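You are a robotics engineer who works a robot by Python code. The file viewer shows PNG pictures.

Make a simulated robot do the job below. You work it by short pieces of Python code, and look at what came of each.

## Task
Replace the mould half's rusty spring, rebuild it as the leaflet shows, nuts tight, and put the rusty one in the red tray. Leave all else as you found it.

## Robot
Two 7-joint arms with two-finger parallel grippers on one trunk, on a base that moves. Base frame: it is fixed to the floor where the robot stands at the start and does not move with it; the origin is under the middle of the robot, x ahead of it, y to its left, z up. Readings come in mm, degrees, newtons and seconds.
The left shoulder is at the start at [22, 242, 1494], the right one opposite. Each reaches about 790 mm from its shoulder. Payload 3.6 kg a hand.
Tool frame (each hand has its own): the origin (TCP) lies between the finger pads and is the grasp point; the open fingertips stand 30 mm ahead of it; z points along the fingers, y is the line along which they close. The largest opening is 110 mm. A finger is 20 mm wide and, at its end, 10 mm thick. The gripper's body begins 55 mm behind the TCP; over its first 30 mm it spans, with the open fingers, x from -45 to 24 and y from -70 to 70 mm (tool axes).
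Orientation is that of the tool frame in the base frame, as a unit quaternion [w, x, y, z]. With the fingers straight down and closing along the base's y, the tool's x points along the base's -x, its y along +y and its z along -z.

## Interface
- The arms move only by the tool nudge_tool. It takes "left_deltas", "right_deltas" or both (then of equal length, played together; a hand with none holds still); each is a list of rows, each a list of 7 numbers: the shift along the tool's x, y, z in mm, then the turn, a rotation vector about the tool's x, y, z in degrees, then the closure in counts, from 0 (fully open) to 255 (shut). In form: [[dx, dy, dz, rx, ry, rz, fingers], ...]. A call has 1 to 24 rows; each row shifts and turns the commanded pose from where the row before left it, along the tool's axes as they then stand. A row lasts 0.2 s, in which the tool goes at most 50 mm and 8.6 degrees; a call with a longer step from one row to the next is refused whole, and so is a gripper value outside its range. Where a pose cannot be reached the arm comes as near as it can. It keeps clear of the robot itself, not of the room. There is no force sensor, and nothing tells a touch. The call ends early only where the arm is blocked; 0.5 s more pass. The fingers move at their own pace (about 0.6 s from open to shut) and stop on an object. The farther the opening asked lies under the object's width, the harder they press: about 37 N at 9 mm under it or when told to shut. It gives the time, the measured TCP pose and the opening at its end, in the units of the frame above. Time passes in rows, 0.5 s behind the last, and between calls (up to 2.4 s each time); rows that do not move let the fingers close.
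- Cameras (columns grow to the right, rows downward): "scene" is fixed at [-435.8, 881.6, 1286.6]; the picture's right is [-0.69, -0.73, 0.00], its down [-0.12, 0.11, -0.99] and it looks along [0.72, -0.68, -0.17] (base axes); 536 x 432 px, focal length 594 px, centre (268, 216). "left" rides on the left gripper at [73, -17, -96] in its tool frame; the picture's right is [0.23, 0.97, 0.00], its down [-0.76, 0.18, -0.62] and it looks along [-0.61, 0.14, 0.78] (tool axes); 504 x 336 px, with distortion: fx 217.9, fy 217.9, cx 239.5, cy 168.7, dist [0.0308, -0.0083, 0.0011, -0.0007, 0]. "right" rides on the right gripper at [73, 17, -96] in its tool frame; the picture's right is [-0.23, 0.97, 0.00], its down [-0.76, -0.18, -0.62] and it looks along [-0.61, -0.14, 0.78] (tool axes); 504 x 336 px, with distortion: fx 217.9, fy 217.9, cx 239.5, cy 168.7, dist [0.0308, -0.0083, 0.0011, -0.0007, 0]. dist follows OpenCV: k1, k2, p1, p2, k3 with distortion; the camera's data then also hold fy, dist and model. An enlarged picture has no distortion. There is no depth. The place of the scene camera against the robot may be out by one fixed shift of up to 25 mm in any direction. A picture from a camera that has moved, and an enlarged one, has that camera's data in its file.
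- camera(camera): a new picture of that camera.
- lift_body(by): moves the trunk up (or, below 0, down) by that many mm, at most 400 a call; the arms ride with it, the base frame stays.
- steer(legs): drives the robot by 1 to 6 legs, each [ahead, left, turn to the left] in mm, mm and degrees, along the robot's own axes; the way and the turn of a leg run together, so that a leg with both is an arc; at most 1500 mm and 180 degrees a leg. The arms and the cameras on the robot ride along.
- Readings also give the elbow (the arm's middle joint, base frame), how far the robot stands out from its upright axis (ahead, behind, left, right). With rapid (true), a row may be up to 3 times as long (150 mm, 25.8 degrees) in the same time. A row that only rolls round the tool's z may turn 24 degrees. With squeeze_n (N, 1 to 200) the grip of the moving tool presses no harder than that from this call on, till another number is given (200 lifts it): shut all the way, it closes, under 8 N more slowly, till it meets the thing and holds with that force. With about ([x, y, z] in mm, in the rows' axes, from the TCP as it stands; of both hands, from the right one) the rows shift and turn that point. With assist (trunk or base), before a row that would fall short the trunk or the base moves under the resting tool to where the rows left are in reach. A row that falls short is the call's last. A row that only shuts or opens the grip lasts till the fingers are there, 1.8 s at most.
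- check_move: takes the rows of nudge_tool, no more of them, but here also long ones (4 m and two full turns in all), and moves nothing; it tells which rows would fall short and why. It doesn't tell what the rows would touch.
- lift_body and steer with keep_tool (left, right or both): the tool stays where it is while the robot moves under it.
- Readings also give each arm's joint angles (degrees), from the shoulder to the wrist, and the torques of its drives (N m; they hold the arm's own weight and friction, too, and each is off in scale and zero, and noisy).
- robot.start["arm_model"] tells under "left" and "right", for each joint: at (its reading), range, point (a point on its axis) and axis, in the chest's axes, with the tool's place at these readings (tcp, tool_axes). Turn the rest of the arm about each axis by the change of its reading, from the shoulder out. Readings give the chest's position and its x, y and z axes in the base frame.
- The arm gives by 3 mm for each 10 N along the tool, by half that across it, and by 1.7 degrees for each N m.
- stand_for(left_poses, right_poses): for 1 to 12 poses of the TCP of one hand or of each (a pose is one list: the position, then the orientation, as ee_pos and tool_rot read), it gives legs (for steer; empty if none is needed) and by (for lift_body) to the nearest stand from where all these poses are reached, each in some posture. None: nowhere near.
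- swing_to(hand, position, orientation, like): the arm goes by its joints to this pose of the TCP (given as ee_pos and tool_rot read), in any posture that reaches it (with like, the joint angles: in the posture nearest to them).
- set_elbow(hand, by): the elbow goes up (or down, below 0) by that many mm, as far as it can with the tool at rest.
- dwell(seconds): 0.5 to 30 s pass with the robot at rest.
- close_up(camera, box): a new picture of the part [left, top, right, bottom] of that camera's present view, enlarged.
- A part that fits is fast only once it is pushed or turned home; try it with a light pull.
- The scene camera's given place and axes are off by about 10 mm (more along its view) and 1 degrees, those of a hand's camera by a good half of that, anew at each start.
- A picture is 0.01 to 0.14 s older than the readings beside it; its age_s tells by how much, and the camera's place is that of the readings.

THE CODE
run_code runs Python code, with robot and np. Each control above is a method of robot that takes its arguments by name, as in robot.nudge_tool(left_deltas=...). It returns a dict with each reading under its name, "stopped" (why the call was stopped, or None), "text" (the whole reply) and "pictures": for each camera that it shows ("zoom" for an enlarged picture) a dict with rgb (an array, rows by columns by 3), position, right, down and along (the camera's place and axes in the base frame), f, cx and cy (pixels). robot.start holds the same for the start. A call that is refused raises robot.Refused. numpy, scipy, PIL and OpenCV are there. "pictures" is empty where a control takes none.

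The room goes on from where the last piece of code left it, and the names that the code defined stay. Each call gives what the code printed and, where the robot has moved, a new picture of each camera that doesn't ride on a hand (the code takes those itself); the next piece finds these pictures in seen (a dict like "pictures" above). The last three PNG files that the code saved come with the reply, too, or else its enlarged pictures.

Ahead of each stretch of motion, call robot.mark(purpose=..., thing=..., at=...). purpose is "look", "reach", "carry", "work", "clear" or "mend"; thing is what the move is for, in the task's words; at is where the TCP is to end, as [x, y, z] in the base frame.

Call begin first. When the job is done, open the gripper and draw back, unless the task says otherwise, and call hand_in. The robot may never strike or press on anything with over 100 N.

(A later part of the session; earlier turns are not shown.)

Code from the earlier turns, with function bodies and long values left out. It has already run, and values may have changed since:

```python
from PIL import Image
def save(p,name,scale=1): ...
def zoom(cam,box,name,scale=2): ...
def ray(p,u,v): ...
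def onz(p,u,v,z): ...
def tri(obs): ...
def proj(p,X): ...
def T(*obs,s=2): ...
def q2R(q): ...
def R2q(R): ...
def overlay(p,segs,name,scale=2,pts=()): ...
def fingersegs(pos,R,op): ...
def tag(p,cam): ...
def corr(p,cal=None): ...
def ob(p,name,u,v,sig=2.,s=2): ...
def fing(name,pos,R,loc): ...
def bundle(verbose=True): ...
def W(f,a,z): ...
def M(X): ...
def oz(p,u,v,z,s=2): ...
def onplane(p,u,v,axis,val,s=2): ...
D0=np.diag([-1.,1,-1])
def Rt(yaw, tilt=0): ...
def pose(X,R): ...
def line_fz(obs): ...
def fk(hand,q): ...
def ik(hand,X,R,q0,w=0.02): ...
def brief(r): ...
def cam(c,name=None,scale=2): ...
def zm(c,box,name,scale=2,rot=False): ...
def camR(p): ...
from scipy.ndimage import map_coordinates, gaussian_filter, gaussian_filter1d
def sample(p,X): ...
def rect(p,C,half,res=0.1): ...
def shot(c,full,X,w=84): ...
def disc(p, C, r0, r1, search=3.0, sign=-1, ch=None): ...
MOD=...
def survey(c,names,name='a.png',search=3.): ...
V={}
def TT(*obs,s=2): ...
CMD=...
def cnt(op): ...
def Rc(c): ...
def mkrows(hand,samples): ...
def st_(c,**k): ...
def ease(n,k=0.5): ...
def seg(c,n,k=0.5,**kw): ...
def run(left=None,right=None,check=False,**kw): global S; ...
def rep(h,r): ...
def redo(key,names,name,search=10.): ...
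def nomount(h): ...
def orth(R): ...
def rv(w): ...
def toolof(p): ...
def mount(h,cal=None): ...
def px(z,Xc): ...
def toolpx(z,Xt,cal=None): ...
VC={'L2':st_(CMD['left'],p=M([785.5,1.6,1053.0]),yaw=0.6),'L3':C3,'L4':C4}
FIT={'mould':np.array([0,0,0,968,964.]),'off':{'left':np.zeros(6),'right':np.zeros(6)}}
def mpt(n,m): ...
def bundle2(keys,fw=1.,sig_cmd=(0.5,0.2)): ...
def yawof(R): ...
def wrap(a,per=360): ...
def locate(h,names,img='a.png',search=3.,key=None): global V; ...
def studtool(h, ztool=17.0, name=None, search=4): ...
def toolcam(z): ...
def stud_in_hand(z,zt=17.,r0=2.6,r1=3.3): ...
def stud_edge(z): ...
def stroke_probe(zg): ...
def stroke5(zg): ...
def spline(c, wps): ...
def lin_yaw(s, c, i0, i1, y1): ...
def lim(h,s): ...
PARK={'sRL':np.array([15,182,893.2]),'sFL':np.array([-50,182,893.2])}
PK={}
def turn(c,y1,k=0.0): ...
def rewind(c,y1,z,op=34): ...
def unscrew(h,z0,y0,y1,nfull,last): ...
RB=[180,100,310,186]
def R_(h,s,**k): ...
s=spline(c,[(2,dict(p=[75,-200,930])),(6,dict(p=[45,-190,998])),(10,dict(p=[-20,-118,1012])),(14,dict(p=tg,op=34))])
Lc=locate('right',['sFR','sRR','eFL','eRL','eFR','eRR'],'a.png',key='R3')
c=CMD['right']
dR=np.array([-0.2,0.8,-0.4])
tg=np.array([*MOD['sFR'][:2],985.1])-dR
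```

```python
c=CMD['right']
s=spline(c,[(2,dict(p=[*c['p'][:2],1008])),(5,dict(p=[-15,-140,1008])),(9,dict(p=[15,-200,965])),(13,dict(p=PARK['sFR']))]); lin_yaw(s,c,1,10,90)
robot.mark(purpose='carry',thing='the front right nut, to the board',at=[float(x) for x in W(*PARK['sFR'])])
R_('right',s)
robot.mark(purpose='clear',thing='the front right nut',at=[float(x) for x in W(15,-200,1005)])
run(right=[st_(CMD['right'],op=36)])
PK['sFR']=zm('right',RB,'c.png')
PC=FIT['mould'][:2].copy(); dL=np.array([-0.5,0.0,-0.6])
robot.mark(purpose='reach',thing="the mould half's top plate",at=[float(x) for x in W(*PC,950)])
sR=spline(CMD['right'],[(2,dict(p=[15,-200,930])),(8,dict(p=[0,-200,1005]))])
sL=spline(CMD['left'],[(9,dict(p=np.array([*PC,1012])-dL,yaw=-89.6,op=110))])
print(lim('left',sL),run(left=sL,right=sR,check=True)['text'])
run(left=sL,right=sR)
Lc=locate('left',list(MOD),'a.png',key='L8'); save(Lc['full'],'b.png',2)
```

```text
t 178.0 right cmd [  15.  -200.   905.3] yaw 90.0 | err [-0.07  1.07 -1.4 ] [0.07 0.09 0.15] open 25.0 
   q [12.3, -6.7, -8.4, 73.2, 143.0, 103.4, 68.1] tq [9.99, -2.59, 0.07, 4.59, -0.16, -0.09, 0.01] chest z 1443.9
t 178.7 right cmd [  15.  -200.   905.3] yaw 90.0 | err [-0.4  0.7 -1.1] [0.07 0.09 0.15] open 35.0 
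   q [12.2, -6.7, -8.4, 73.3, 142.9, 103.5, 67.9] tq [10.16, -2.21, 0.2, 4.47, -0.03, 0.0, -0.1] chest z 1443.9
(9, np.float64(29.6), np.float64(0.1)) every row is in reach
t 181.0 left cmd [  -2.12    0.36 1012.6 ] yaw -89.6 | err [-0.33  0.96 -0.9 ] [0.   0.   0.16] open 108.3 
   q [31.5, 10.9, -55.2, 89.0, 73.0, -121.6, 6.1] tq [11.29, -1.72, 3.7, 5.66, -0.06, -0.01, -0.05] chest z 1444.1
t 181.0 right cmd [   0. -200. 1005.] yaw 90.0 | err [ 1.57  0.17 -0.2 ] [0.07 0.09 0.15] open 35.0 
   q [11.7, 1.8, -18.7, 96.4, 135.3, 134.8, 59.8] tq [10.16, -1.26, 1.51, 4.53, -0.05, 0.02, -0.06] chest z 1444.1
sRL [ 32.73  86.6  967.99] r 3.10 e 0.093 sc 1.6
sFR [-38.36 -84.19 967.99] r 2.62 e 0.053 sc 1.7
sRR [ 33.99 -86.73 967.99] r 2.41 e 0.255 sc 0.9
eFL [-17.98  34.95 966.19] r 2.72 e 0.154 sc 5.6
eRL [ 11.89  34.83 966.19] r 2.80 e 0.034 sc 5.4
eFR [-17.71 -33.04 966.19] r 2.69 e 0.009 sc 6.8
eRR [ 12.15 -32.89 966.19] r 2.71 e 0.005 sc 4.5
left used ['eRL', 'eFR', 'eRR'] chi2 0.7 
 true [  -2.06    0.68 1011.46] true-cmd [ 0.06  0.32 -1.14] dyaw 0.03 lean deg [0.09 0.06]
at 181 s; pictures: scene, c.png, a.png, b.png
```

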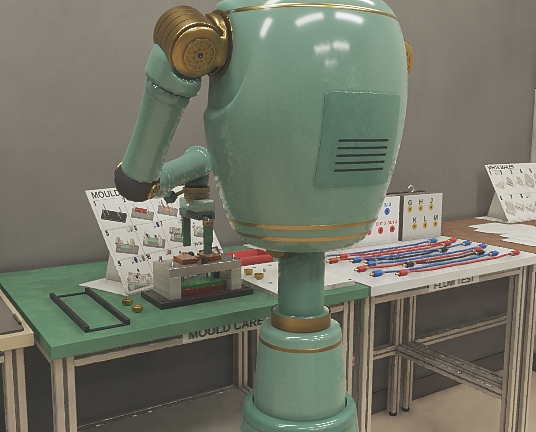

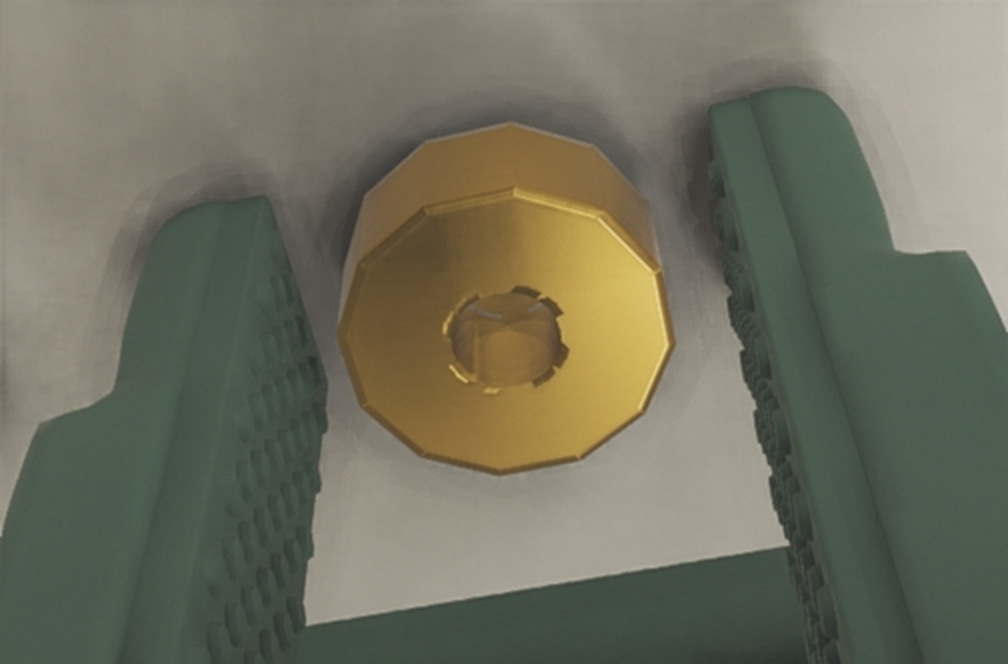

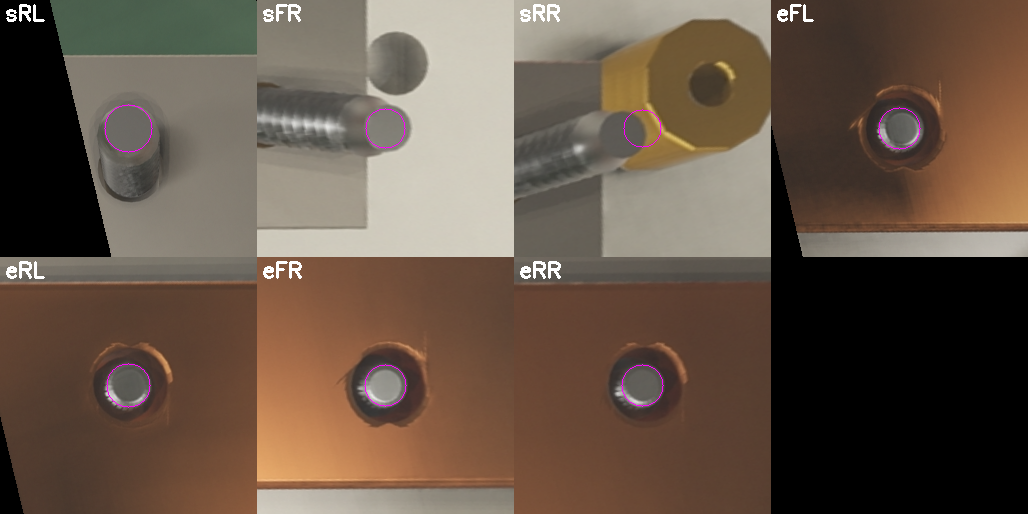

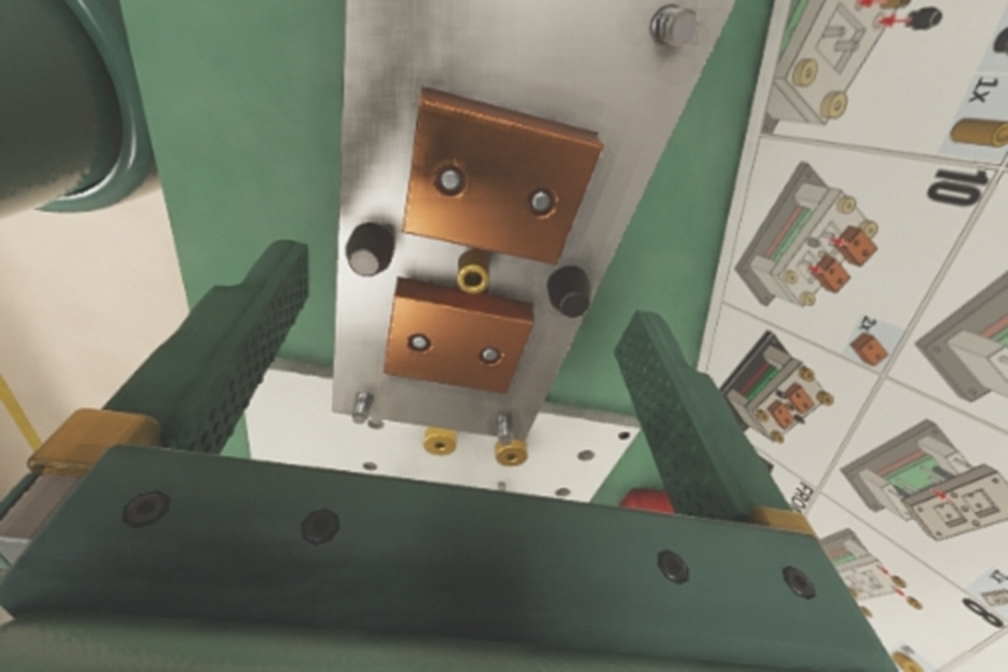

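```python
def truecam(z,L):
    t,Rm=mount(z['cam']); q=dict(z); q['position']=W(*L['p'])+L['R']@t; q['right'],q['down'],q['along']=(L['R']@Rm).T; q['cam']='none'; return q
Z=zm('left',[150,0,380,230],None); Zt=truecam(Z,Lc)
im,g=rect(Zt,W(*PC,952),112,0.22); Image.fromarray(np.nan_to_num(im).astype(np.uint8)[230:790]).save('a.png')
for a_ in(-70,-20,20,65):
    f=np.arange(-60,60,0.05); X=np.array([[W(PC[0]+x,PC[1]+a_+k,952) for k in(-2,-1,0,1,2)] for x in f]); c_=sample(Zt,X).mean(1); gr=abs(gaussian_filter1d(c_[:,1]-c_[:,0],4,order=1))
    print(a_,f[np.argmax(gr*((f<-42)&(f>-57)))],f[np.argmax(gr*((f>42)&(f<57)))])
LR=locate('right',list(MOD),'b.png',key='R4'); save(LR['full'],'c.png',2)
```

```text
-70 -52.150000000000446 52.94999999999358
-20 -52.20000000000044 52.849999999993585
20 -52.25000000000044 52.6499999999936
65 -52.60000000000042 52.44999999999361
sFL [-40.29  83.93 967.99] r 2.67 e 0.190 sc 0.1
sRL [ 35.64  86.24 967.99] r 2.40 e 0.200 sc 0.2
sFR [-38.27 -86.91 967.99] r 2.37 e 0.186 sc 0.1
sRR [ 34.46 -82.65 967.99] r 3.74 e 0.194 sc 0.1
eFL [-15.16  34.34 966.19] r 3.33 e 0.252 sc 0.3
eRL [ 12.96  33.66 966.19] r 3.03 e 0.186 sc 0.3
eFR [-16.6  -32.9  966.19] r 3.22 e 0.180 sc 0.2
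eRR [ 14.74 -33.38 966.19] r 2.34 e 0.225 sc 0.1
right used [] chi2 0.0 
 true [  -0.17 -198.45 1004.05] true-cmd [-0.17  1.55 -0.95] dyaw 0.02 lean deg [-0.14  0.15]
at 181 s; pictures: a.png, b.png, c.png
```

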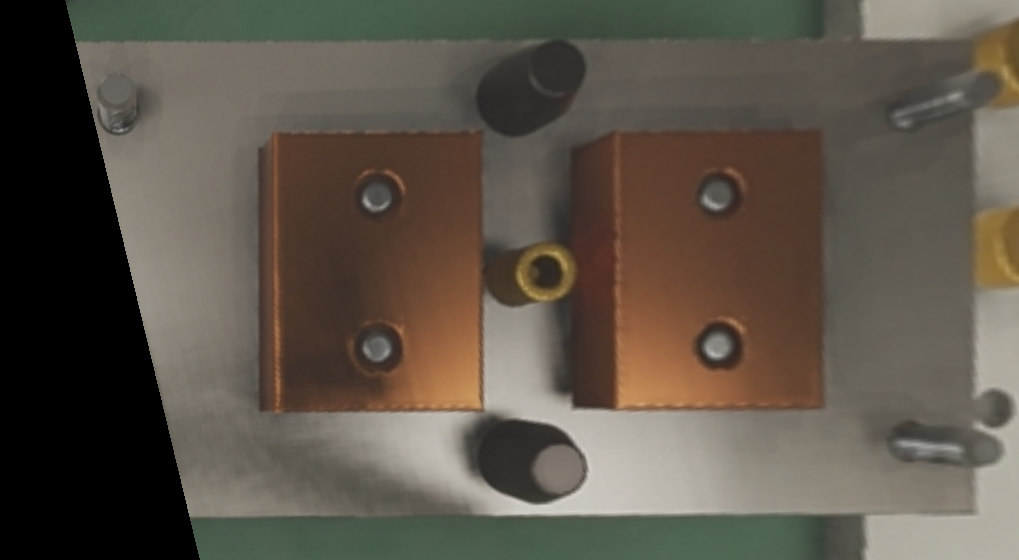

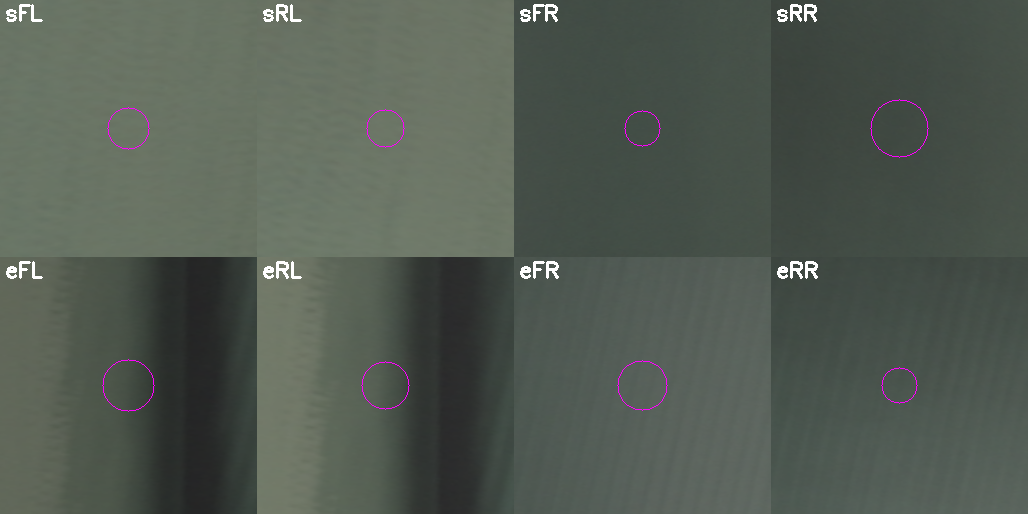

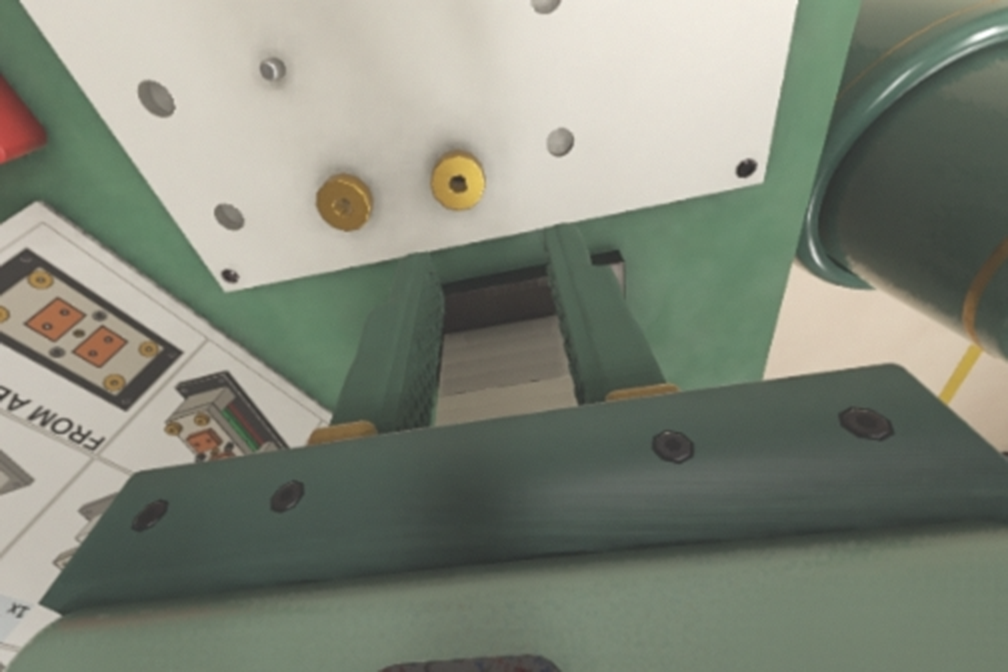

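```python
del V['R4'],VC['R4']
S0=zm('scene',[138,215,258,312],None)
c=CMD['left']; tg=np.array([PC[0]+0.25+0.1,PC[1]-0.2,951.0])
R_('left',seg(c,7,k=0.7,p=tg))
Lc=locate('left',['eFL','eRL','eFR','eRR'],None,key='L9'); save(Lc['full'],'a.png',2)
S1=zm('scene',[138,215,258,312],'b.png')
```

```text
t 182.8 left cmd [ -2.27   0.16 951.  ] yaw -89.6 | err [ 1.12 -0.32 -2.  ] [-0.09  0.07  0.16] open 108.3 
   q [29.9, 9.2, -57.9, 77.6, 62.5, -105.6, -5.1] tq [12.2, -2.88, 3.09, 5.32, -0.06, -0.04, -0.03] chest z 1444.1
eFL [-17.8   35.08 966.19] r 2.96 e 0.084 sc 5.7
eRL [ 11.97  35.19 966.19] r 2.93 e 0.044 sc 5.8
eFR [-17.78 -32.46 966.19] r 2.33 e 0.116 sc 3.7
eRR [ 12.34 -32.61 966.19] r 2.54 e 0.133 sc 3.6
left used ['eFL', 'eRL'] chi2 0.8 
 true [ -1.87   1.26 949.89] true-cmd [ 0.4   1.11 -1.11] dyaw 0.07 lean deg [ 0.08 -0.04]
at 183 s; pictures: scene, a.png, b.png
```

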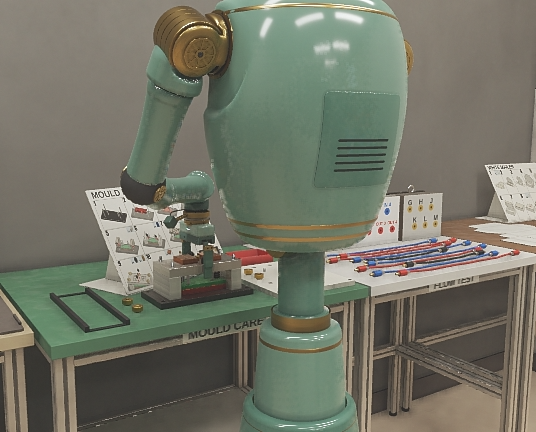

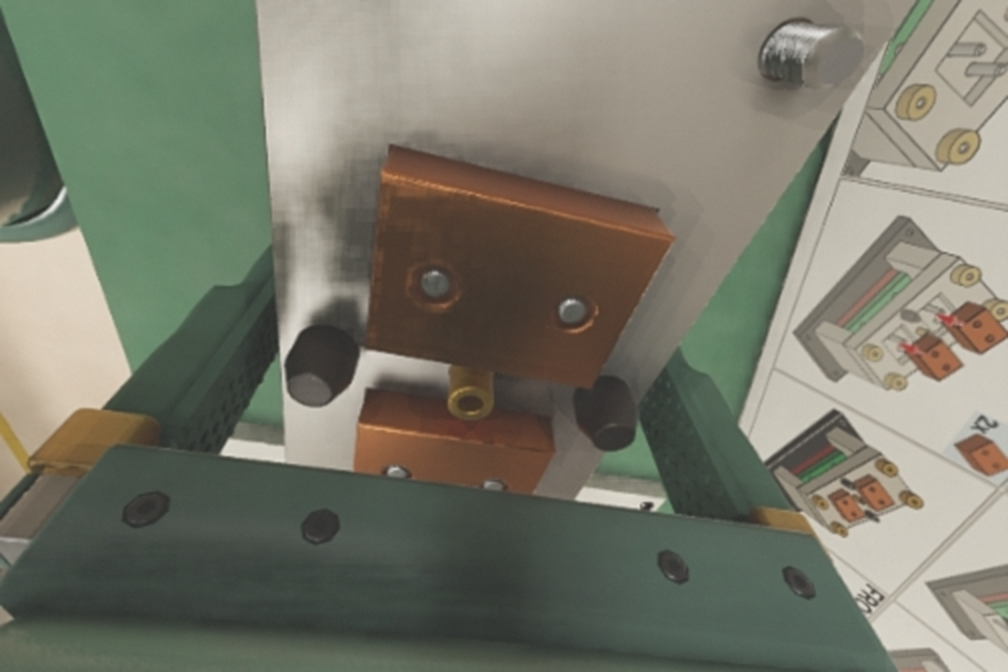

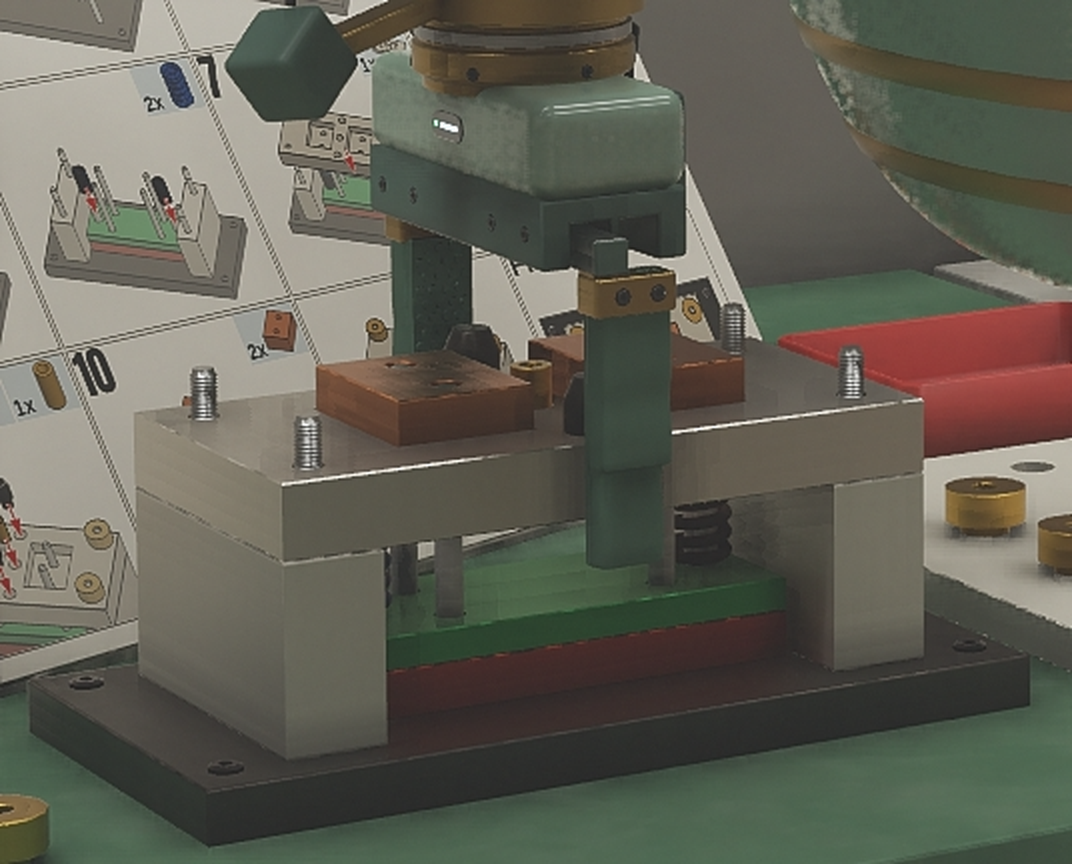

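```python
c=CMD['left']; a=st_(c,p=c['p']+[-0.3,-0.7,0]); g=st_(a,op=70)
robot.mark(purpose='carry',thing='the top plate, off its studs',at=[float(x) for x in W(-2.6,170,1010)])
run(left=[a,g])
PG=st_(CMD['left']); P0=cam('left','a.png'); P0z=zm('left',[150,0,450,200],None); S2=zm('scene',[138,215,258,312],None)
run(left=seg(CMD['left'],5,p=PG['p']+[0,0,14]))
P1=cam('left','b.png'); S3=zm('scene',[138,215,258,312],'c.png')
```

```text
t 183.4 left cmd [ -2.57  -0.54 951.  ] yaw -89.6 | err [-0.1   1.42 -1.7 ] [-0.09  0.07 -0.  ] open 103.6 
   q [29.8, 9.2, -57.9, 77.9, 62.5, -105.8, -4.8] tq [11.48, -2.59, 2.99, 5.36, 0.09, -0.13, -0.02] chest z 1444.1
t 184.9 left cmd [ -2.57  -0.54 965.  ] yaw -89.6 | err [0.54 1.84 0.5 ] [ 0.07  0.09 -0.  ] open 103.6 
   q [30.0, 9.8, -57.2, 81.0, 64.8, -109.8, -2.3] tq [18.91, -6.32, 6.32, 10.54, -0.06, 0.0, -0.06] chest z 1443.9
at 185 s; pictures: scene, a.png, b.png, c.png
```

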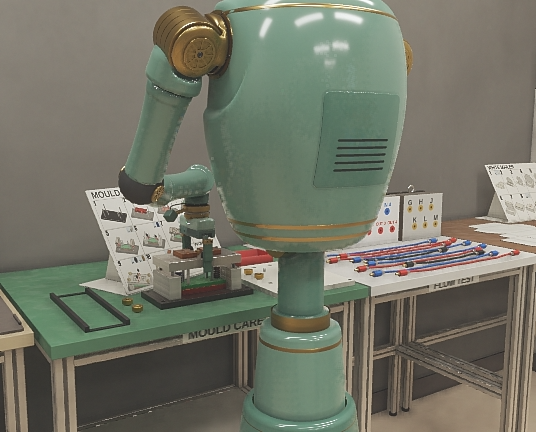

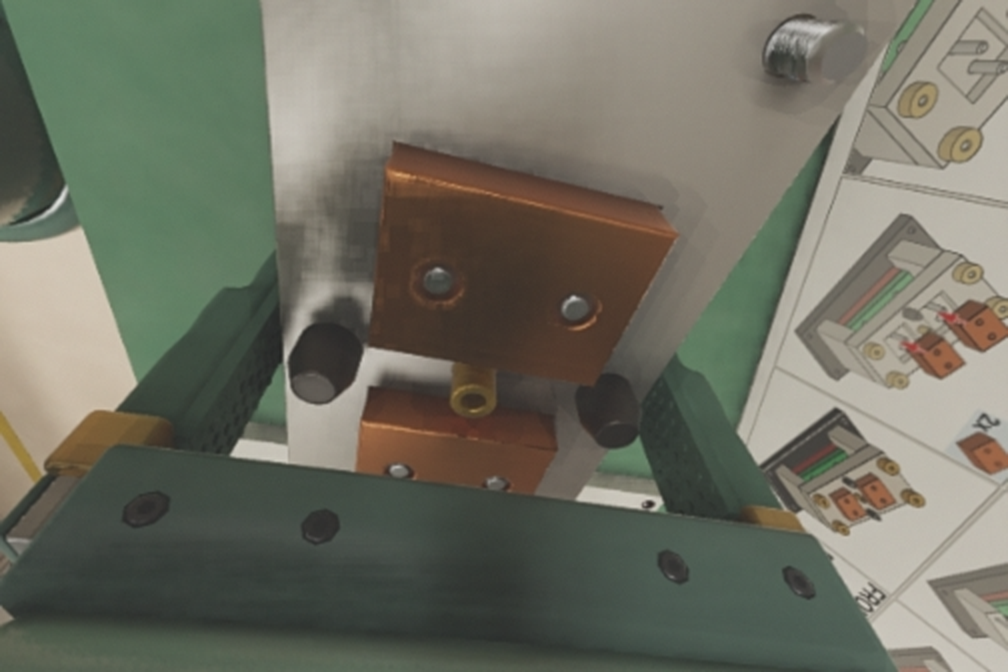

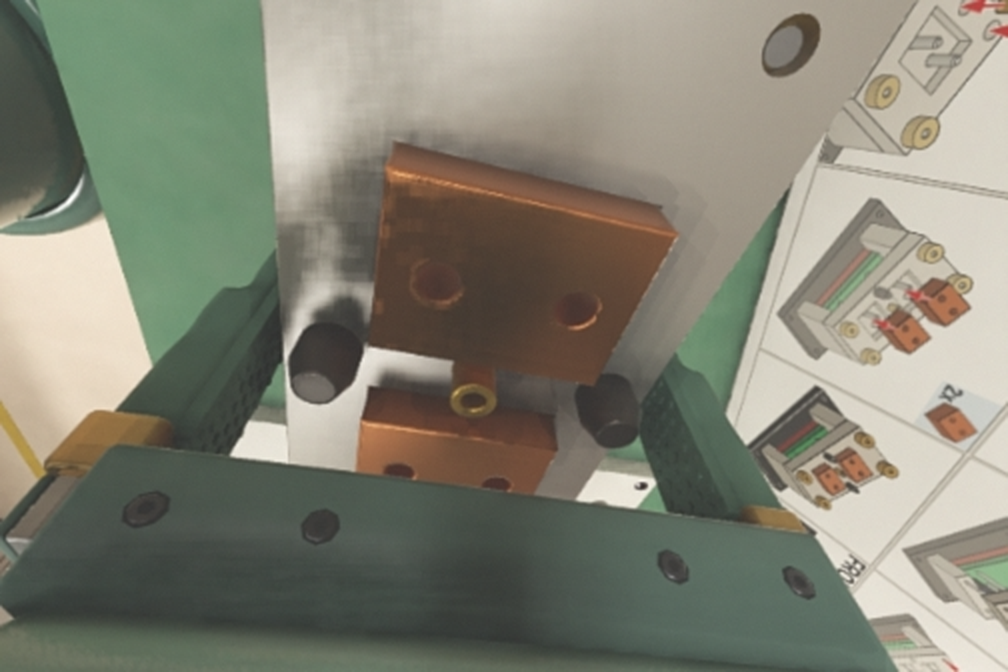

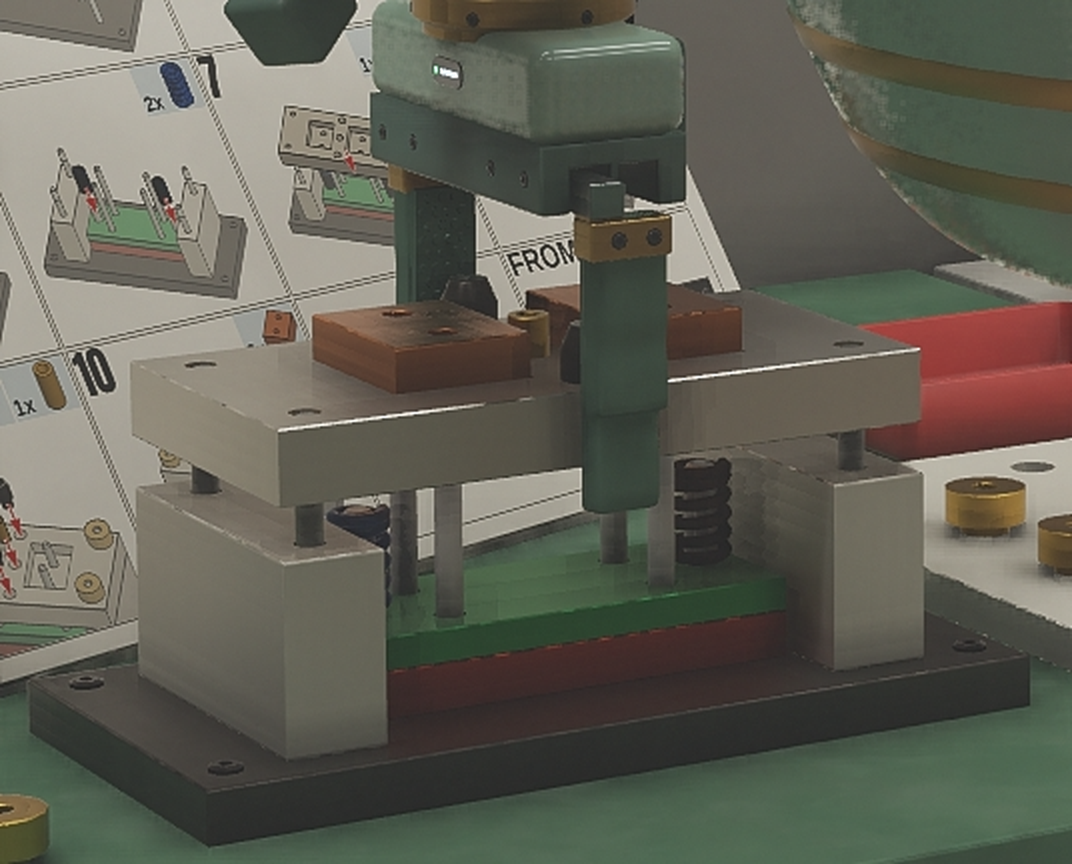

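```python
def holeview(name):
    z=zm('left',[365,0,425,45],name); return z
Hz=holeview('a.png'); q=toolcam(Hz)
im,g=rect(q,W(-87,35,3),12,0.04); Image.fromarray(np.nan_to_num(im).astype(np.uint8)).save('b.png')
print(disc(q,W(-87,35,3),2.7,3.2,4,sign=-1))
print('tip',D0@M(disc(q,W(-87,35,3),2.7,3.2,4,sign=-1)[0]))
r_=disc(q,W(-87,35,3),4.0,5.2,4,sign=1); print('hole',D0@M(r_[0]),r_[1:])
print(mount('left')[0])
S3b=zm('scene',[148,245,198,285],'c.png')
```

```text
(array([681.98,   9.71,   3.  ]), np.float64(2.9927183066923413), 0.041040246226117905, np.float64(5.4486990697416005))
tip [85.35 35.43 -3.  ]
hole [85.71 36.57 -3.  ] (np.float64(4.621052075801906), 0.01937775654267737, np.float64(5.744868711122396))
[ 81.52 -17.74 -94.07]
at 185 s; pictures: a.png, b.png, c.png
```

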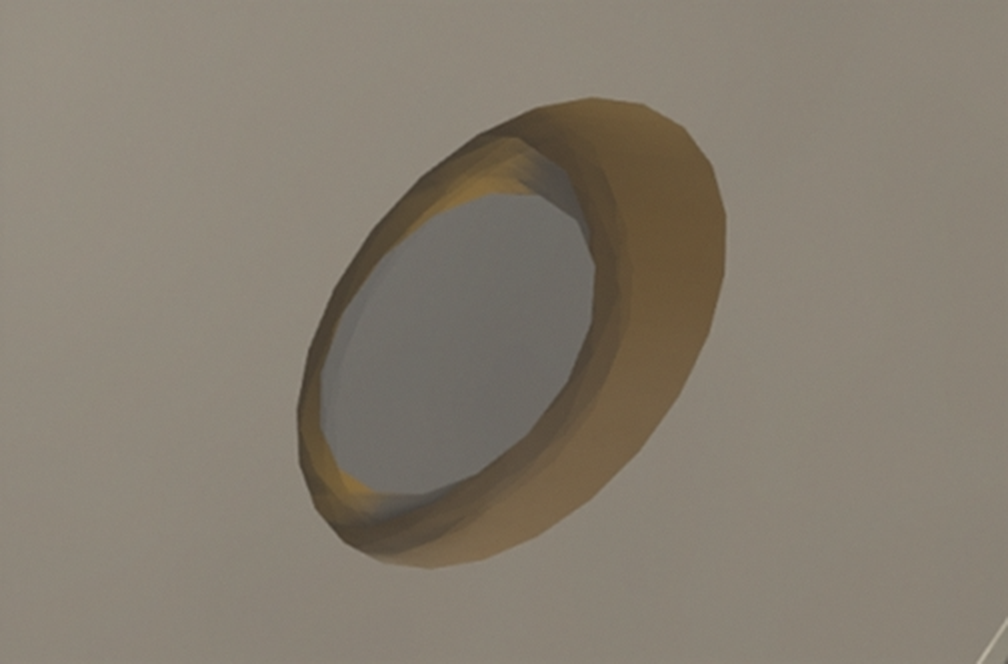

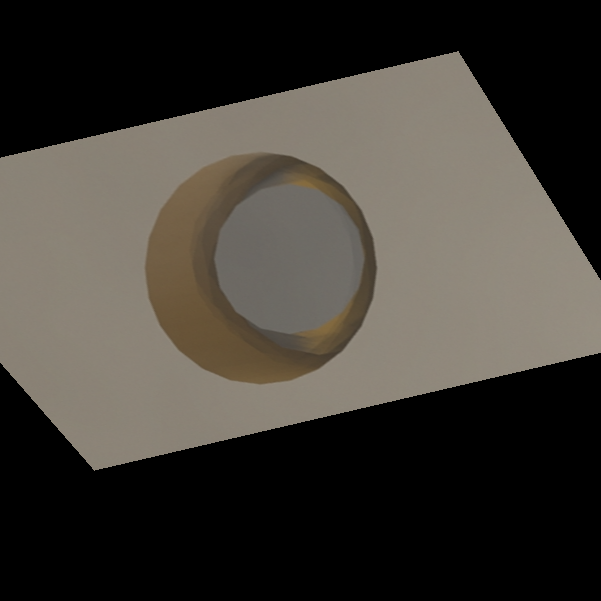

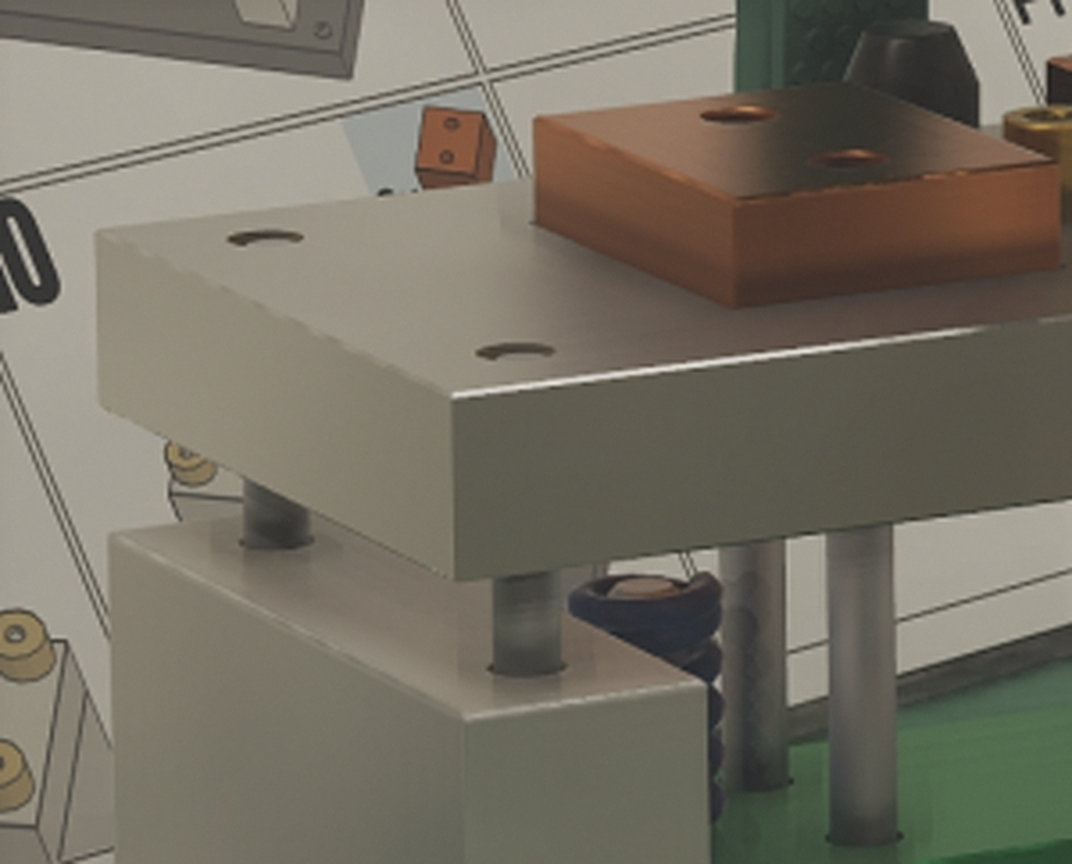

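```python
c=CMD['left']; PX=PG['p']+[-0.9,-0.7,0]
s=spline(c,[(2,dict(p=PX+[0,0,21])),(6,dict(p=PX+[0,0,44]))])
R_('left',s)
REF=dict(c=st_(CMD['left']),full=cam('left','a.png'),z1=zm('left',[350,20,504,260],None),z2=zm('left',[0,0,200,240],None),s1=zm('scene',[148,240,198,280],'b.png'),s2=zm('scene',[200,235,250,275],'c.png'),r=cam('right'))
```

```text
t 187.0 left cmd [ -3.47  -1.24 995.  ] yaw -89.6 | err [ 0.05  1.26 -0.4 ] [-0.09  0.07  0.16] open 103.6 
   q [30.7, 10.5, -56.1, 86.8, 69.9, -117.7, 3.6] tq [18.18, -5.43, 6.45, 10.1, -0.01, -0.04, -0.08] chest z 1443.9
at 187 s; pictures: scene, a.png, b.png, c.png
```

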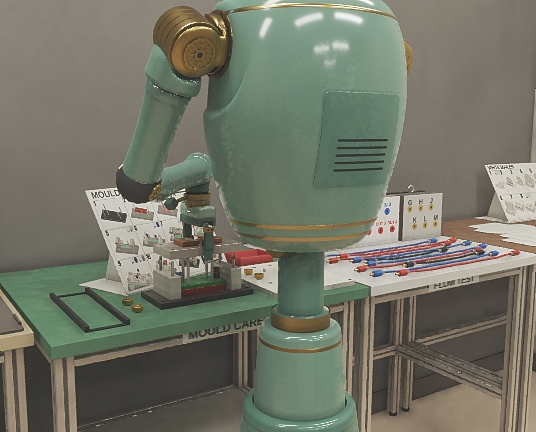

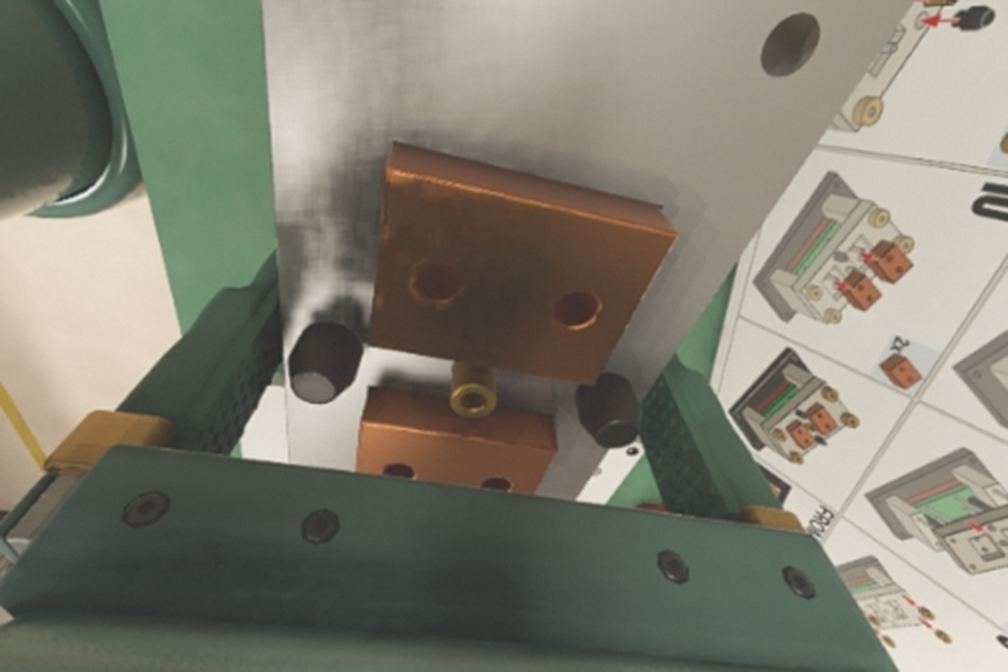

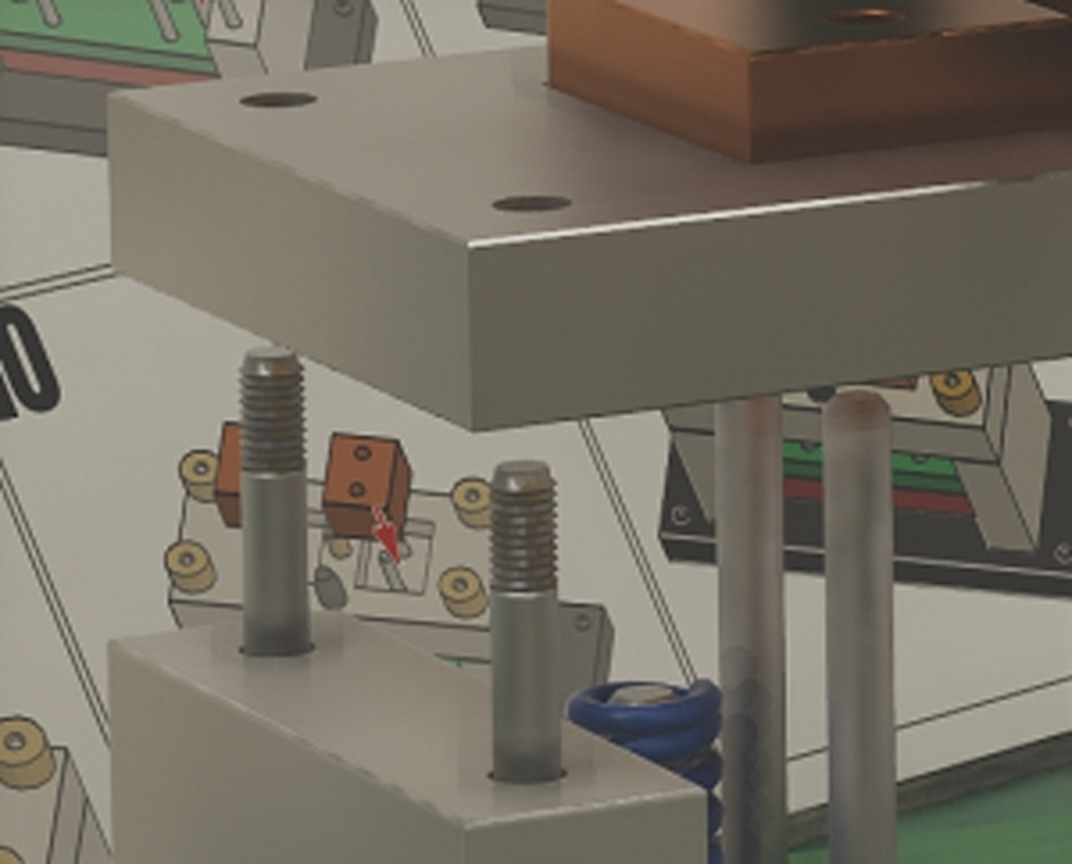

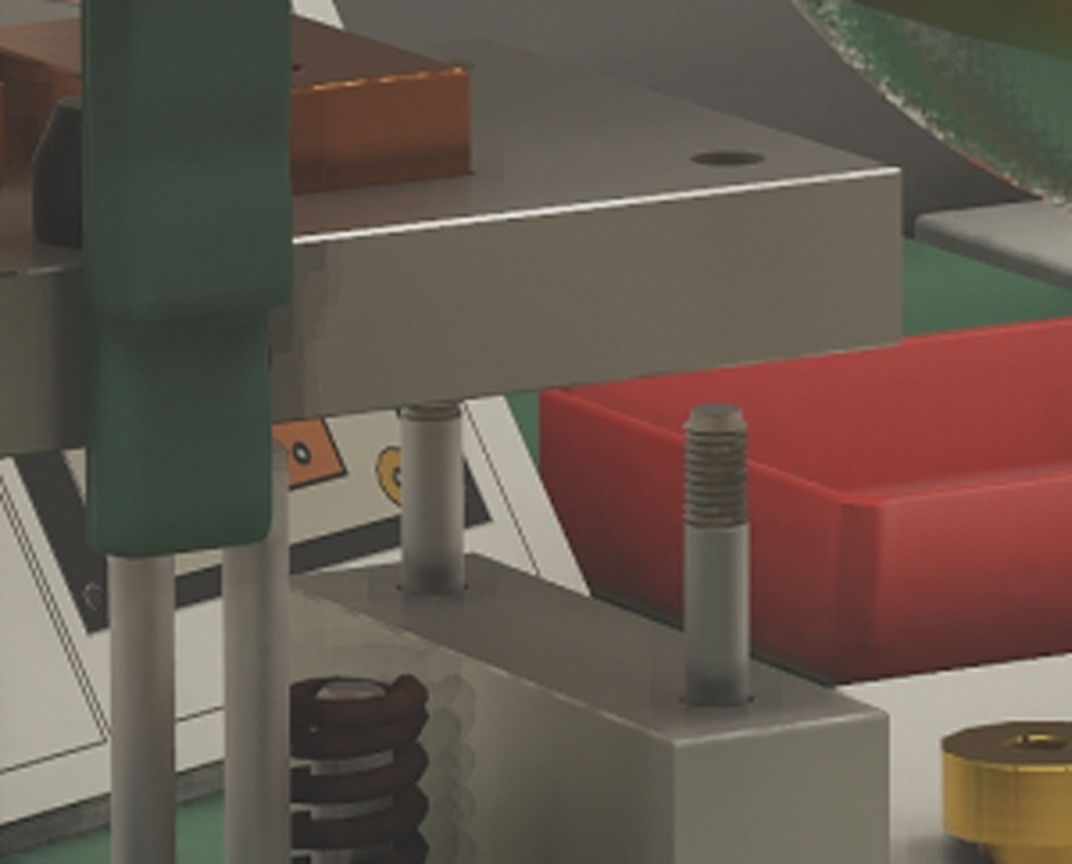

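```python
sL=spline(CMD['left'],[(2,dict(p=PX+[0,12,54])),(10,dict(p=PX+[0,185,56]))])
robot.mark(purpose='carry',thing='the top plate, aside',at=[float(x) for x in W(*(PX+[0,185,56]))])
R_('left',sL)
robot.mark(purpose='reach',thing='the rusty spring',at=[float(x) for x in W(-2.6,-56,942)])
dR=np.array([-0.2,0.8,-0.4])
R_('right',spline(CMD['right'],[(7,dict(p=np.array([-2.6,-56,1008])-dR,yaw=90.3))]))
Fr=cam('right','a.png'); Zr=zm('right',[150,30,360,170],'b.png'); Pl=cam('left','c.png')
```

```text
t 189.4 left cmd [  -3.47  183.76 1007.  ] yaw -89.6 | err [-1.54  1.89 -2.7 ] [-0.18  0.15  0.07] open 103.6 
   q [23.3, 35.9, -43.6, 100.1, 77.9, -112.4, -12.5] tq [17.83, 3.41, 8.71, 9.03, -0.11, -0.2, 0.0] chest z 1443.5
t 191.8 right cmd [  -2.4  -56.8 1008.4] yaw 90.3 | err [-0.16 -0.52 -0.1 ] [-0.02  0.16  0.26] open 35.0 
   q [20.6, -7.5, -36.9, 82.7, 139.8, 129.2, 82.0] tq [9.91, -5.03, 0.97, 4.56, -0.17, 0.04, -0.1] chest z 1443.2
at 192 s; pictures: scene, a.png, b.png, c.png
```

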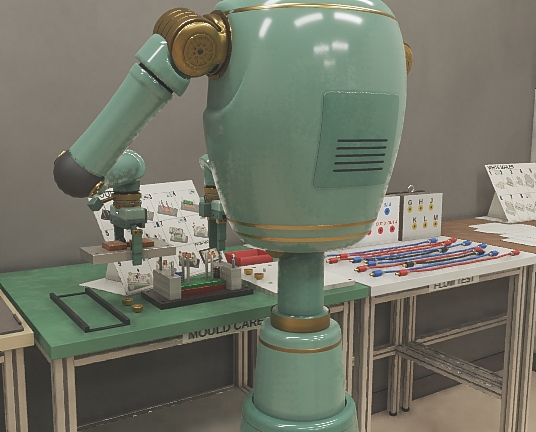

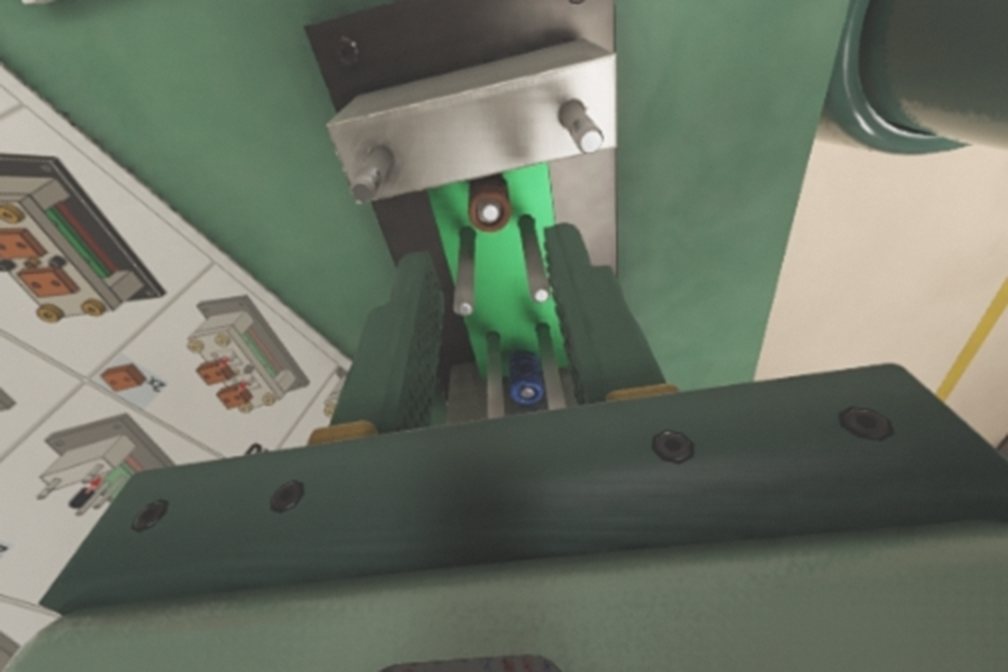

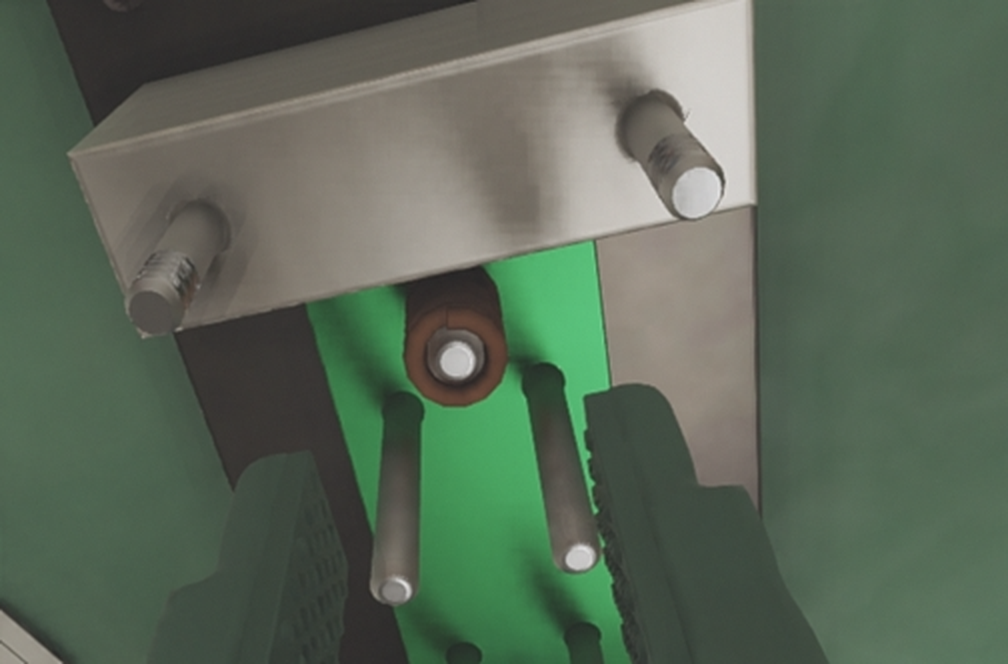

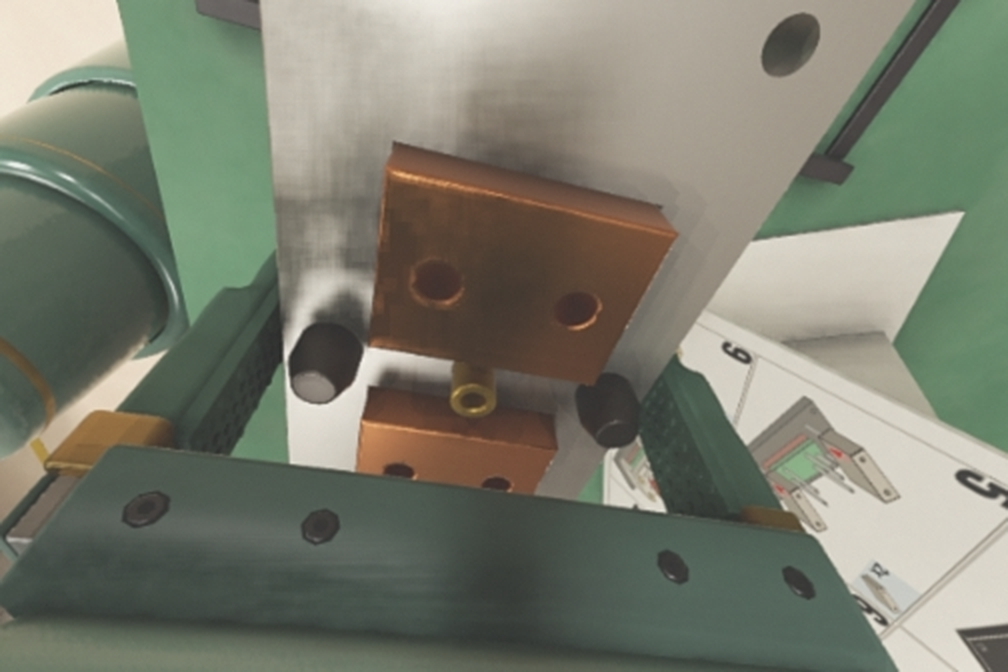

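```python
LR=locate('right',['sFR','sRR','eFR','eRR'],'a.png',key='R4')
zA=truecam(zm('right',[203,78,287,134],'b.png'),LR); zB=truecam(zm('right',[221,168,305,224],'c.png'),LR)
for zz in(926,928,930,932):
    a=disc(zA,W(-2.6,-57,zz),2.5,3.6,4); b=disc(zB,W(-2.6,57,zz),2.5,3.6,8)
    print(zz,M(a[0]),np.round(a[1:],2),M(b[0]),np.round(b[1:],2))
print('spacer inner corners',M(oz(truecam(Zr,LR),756,206,931)),M(oz(truecam(Zr,LR),143,338,931)))
print('spring rim',[M(oz(truecam(Zr,LR),u,v,930)) for u,v in((404,356),(508,356),(456,406),(456,309))])
```

```text
sFR [-38.69 -85.17 967.99] r 2.98 e 0.008 sc 11.4
sRR [ 31.27 -87.06 967.99] r 2.36 e 0.220 sc 1.4
eFR [-18.2  -33.46 966.19] r 2.26 e 0.085 sc 5.9
eRR [ 11.56 -33.19 966.19] r 2.29 e 0.054 sc 4.6
right used ['sFR', 'eFR', 'eRR'] chi2 4.4 
 true [  -2.14  -57.16 1008.28] true-cmd [ 0.26 -0.36 -0.12] dyaw 0.17 lean deg [-0.11  0.05]
926 [ -2.44 -52.9  926.  ] [3.06 0.11 5.85] [ -2.34  59.43 926.  ] [3.52 0.08 5.84]
928 [ -2.62 -53.8  928.  ] [3.05 0.1  6.17] [ -2.47  57.33 928.  ] [3.5  0.06 5.83]
930 [ -2.64 -54.63 930.  ] [2.93 0.16 6.53] [ -2.59  55.24 930.  ] [3.46 0.08 5.73]
932 [ -2.83 -55.45 932.  ] [2.97 0.1  6.87] [ -2.7   53.16 932.  ] [3.42 0.08 5.59]
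spacer inner corners [-54.23 -70.63 931.  ] [ 49.45 -70.55 931.  ]
spring rim [array([  6.32, -57.67, 930.  ]), array([-11.51, -53.88, 930.  ]), array([ -0.79, -46.55, 930.  ]), array([ -4.19, -63.94, 930.  ])]
at 192 s; pictures: a.png, b.png, c.png
```

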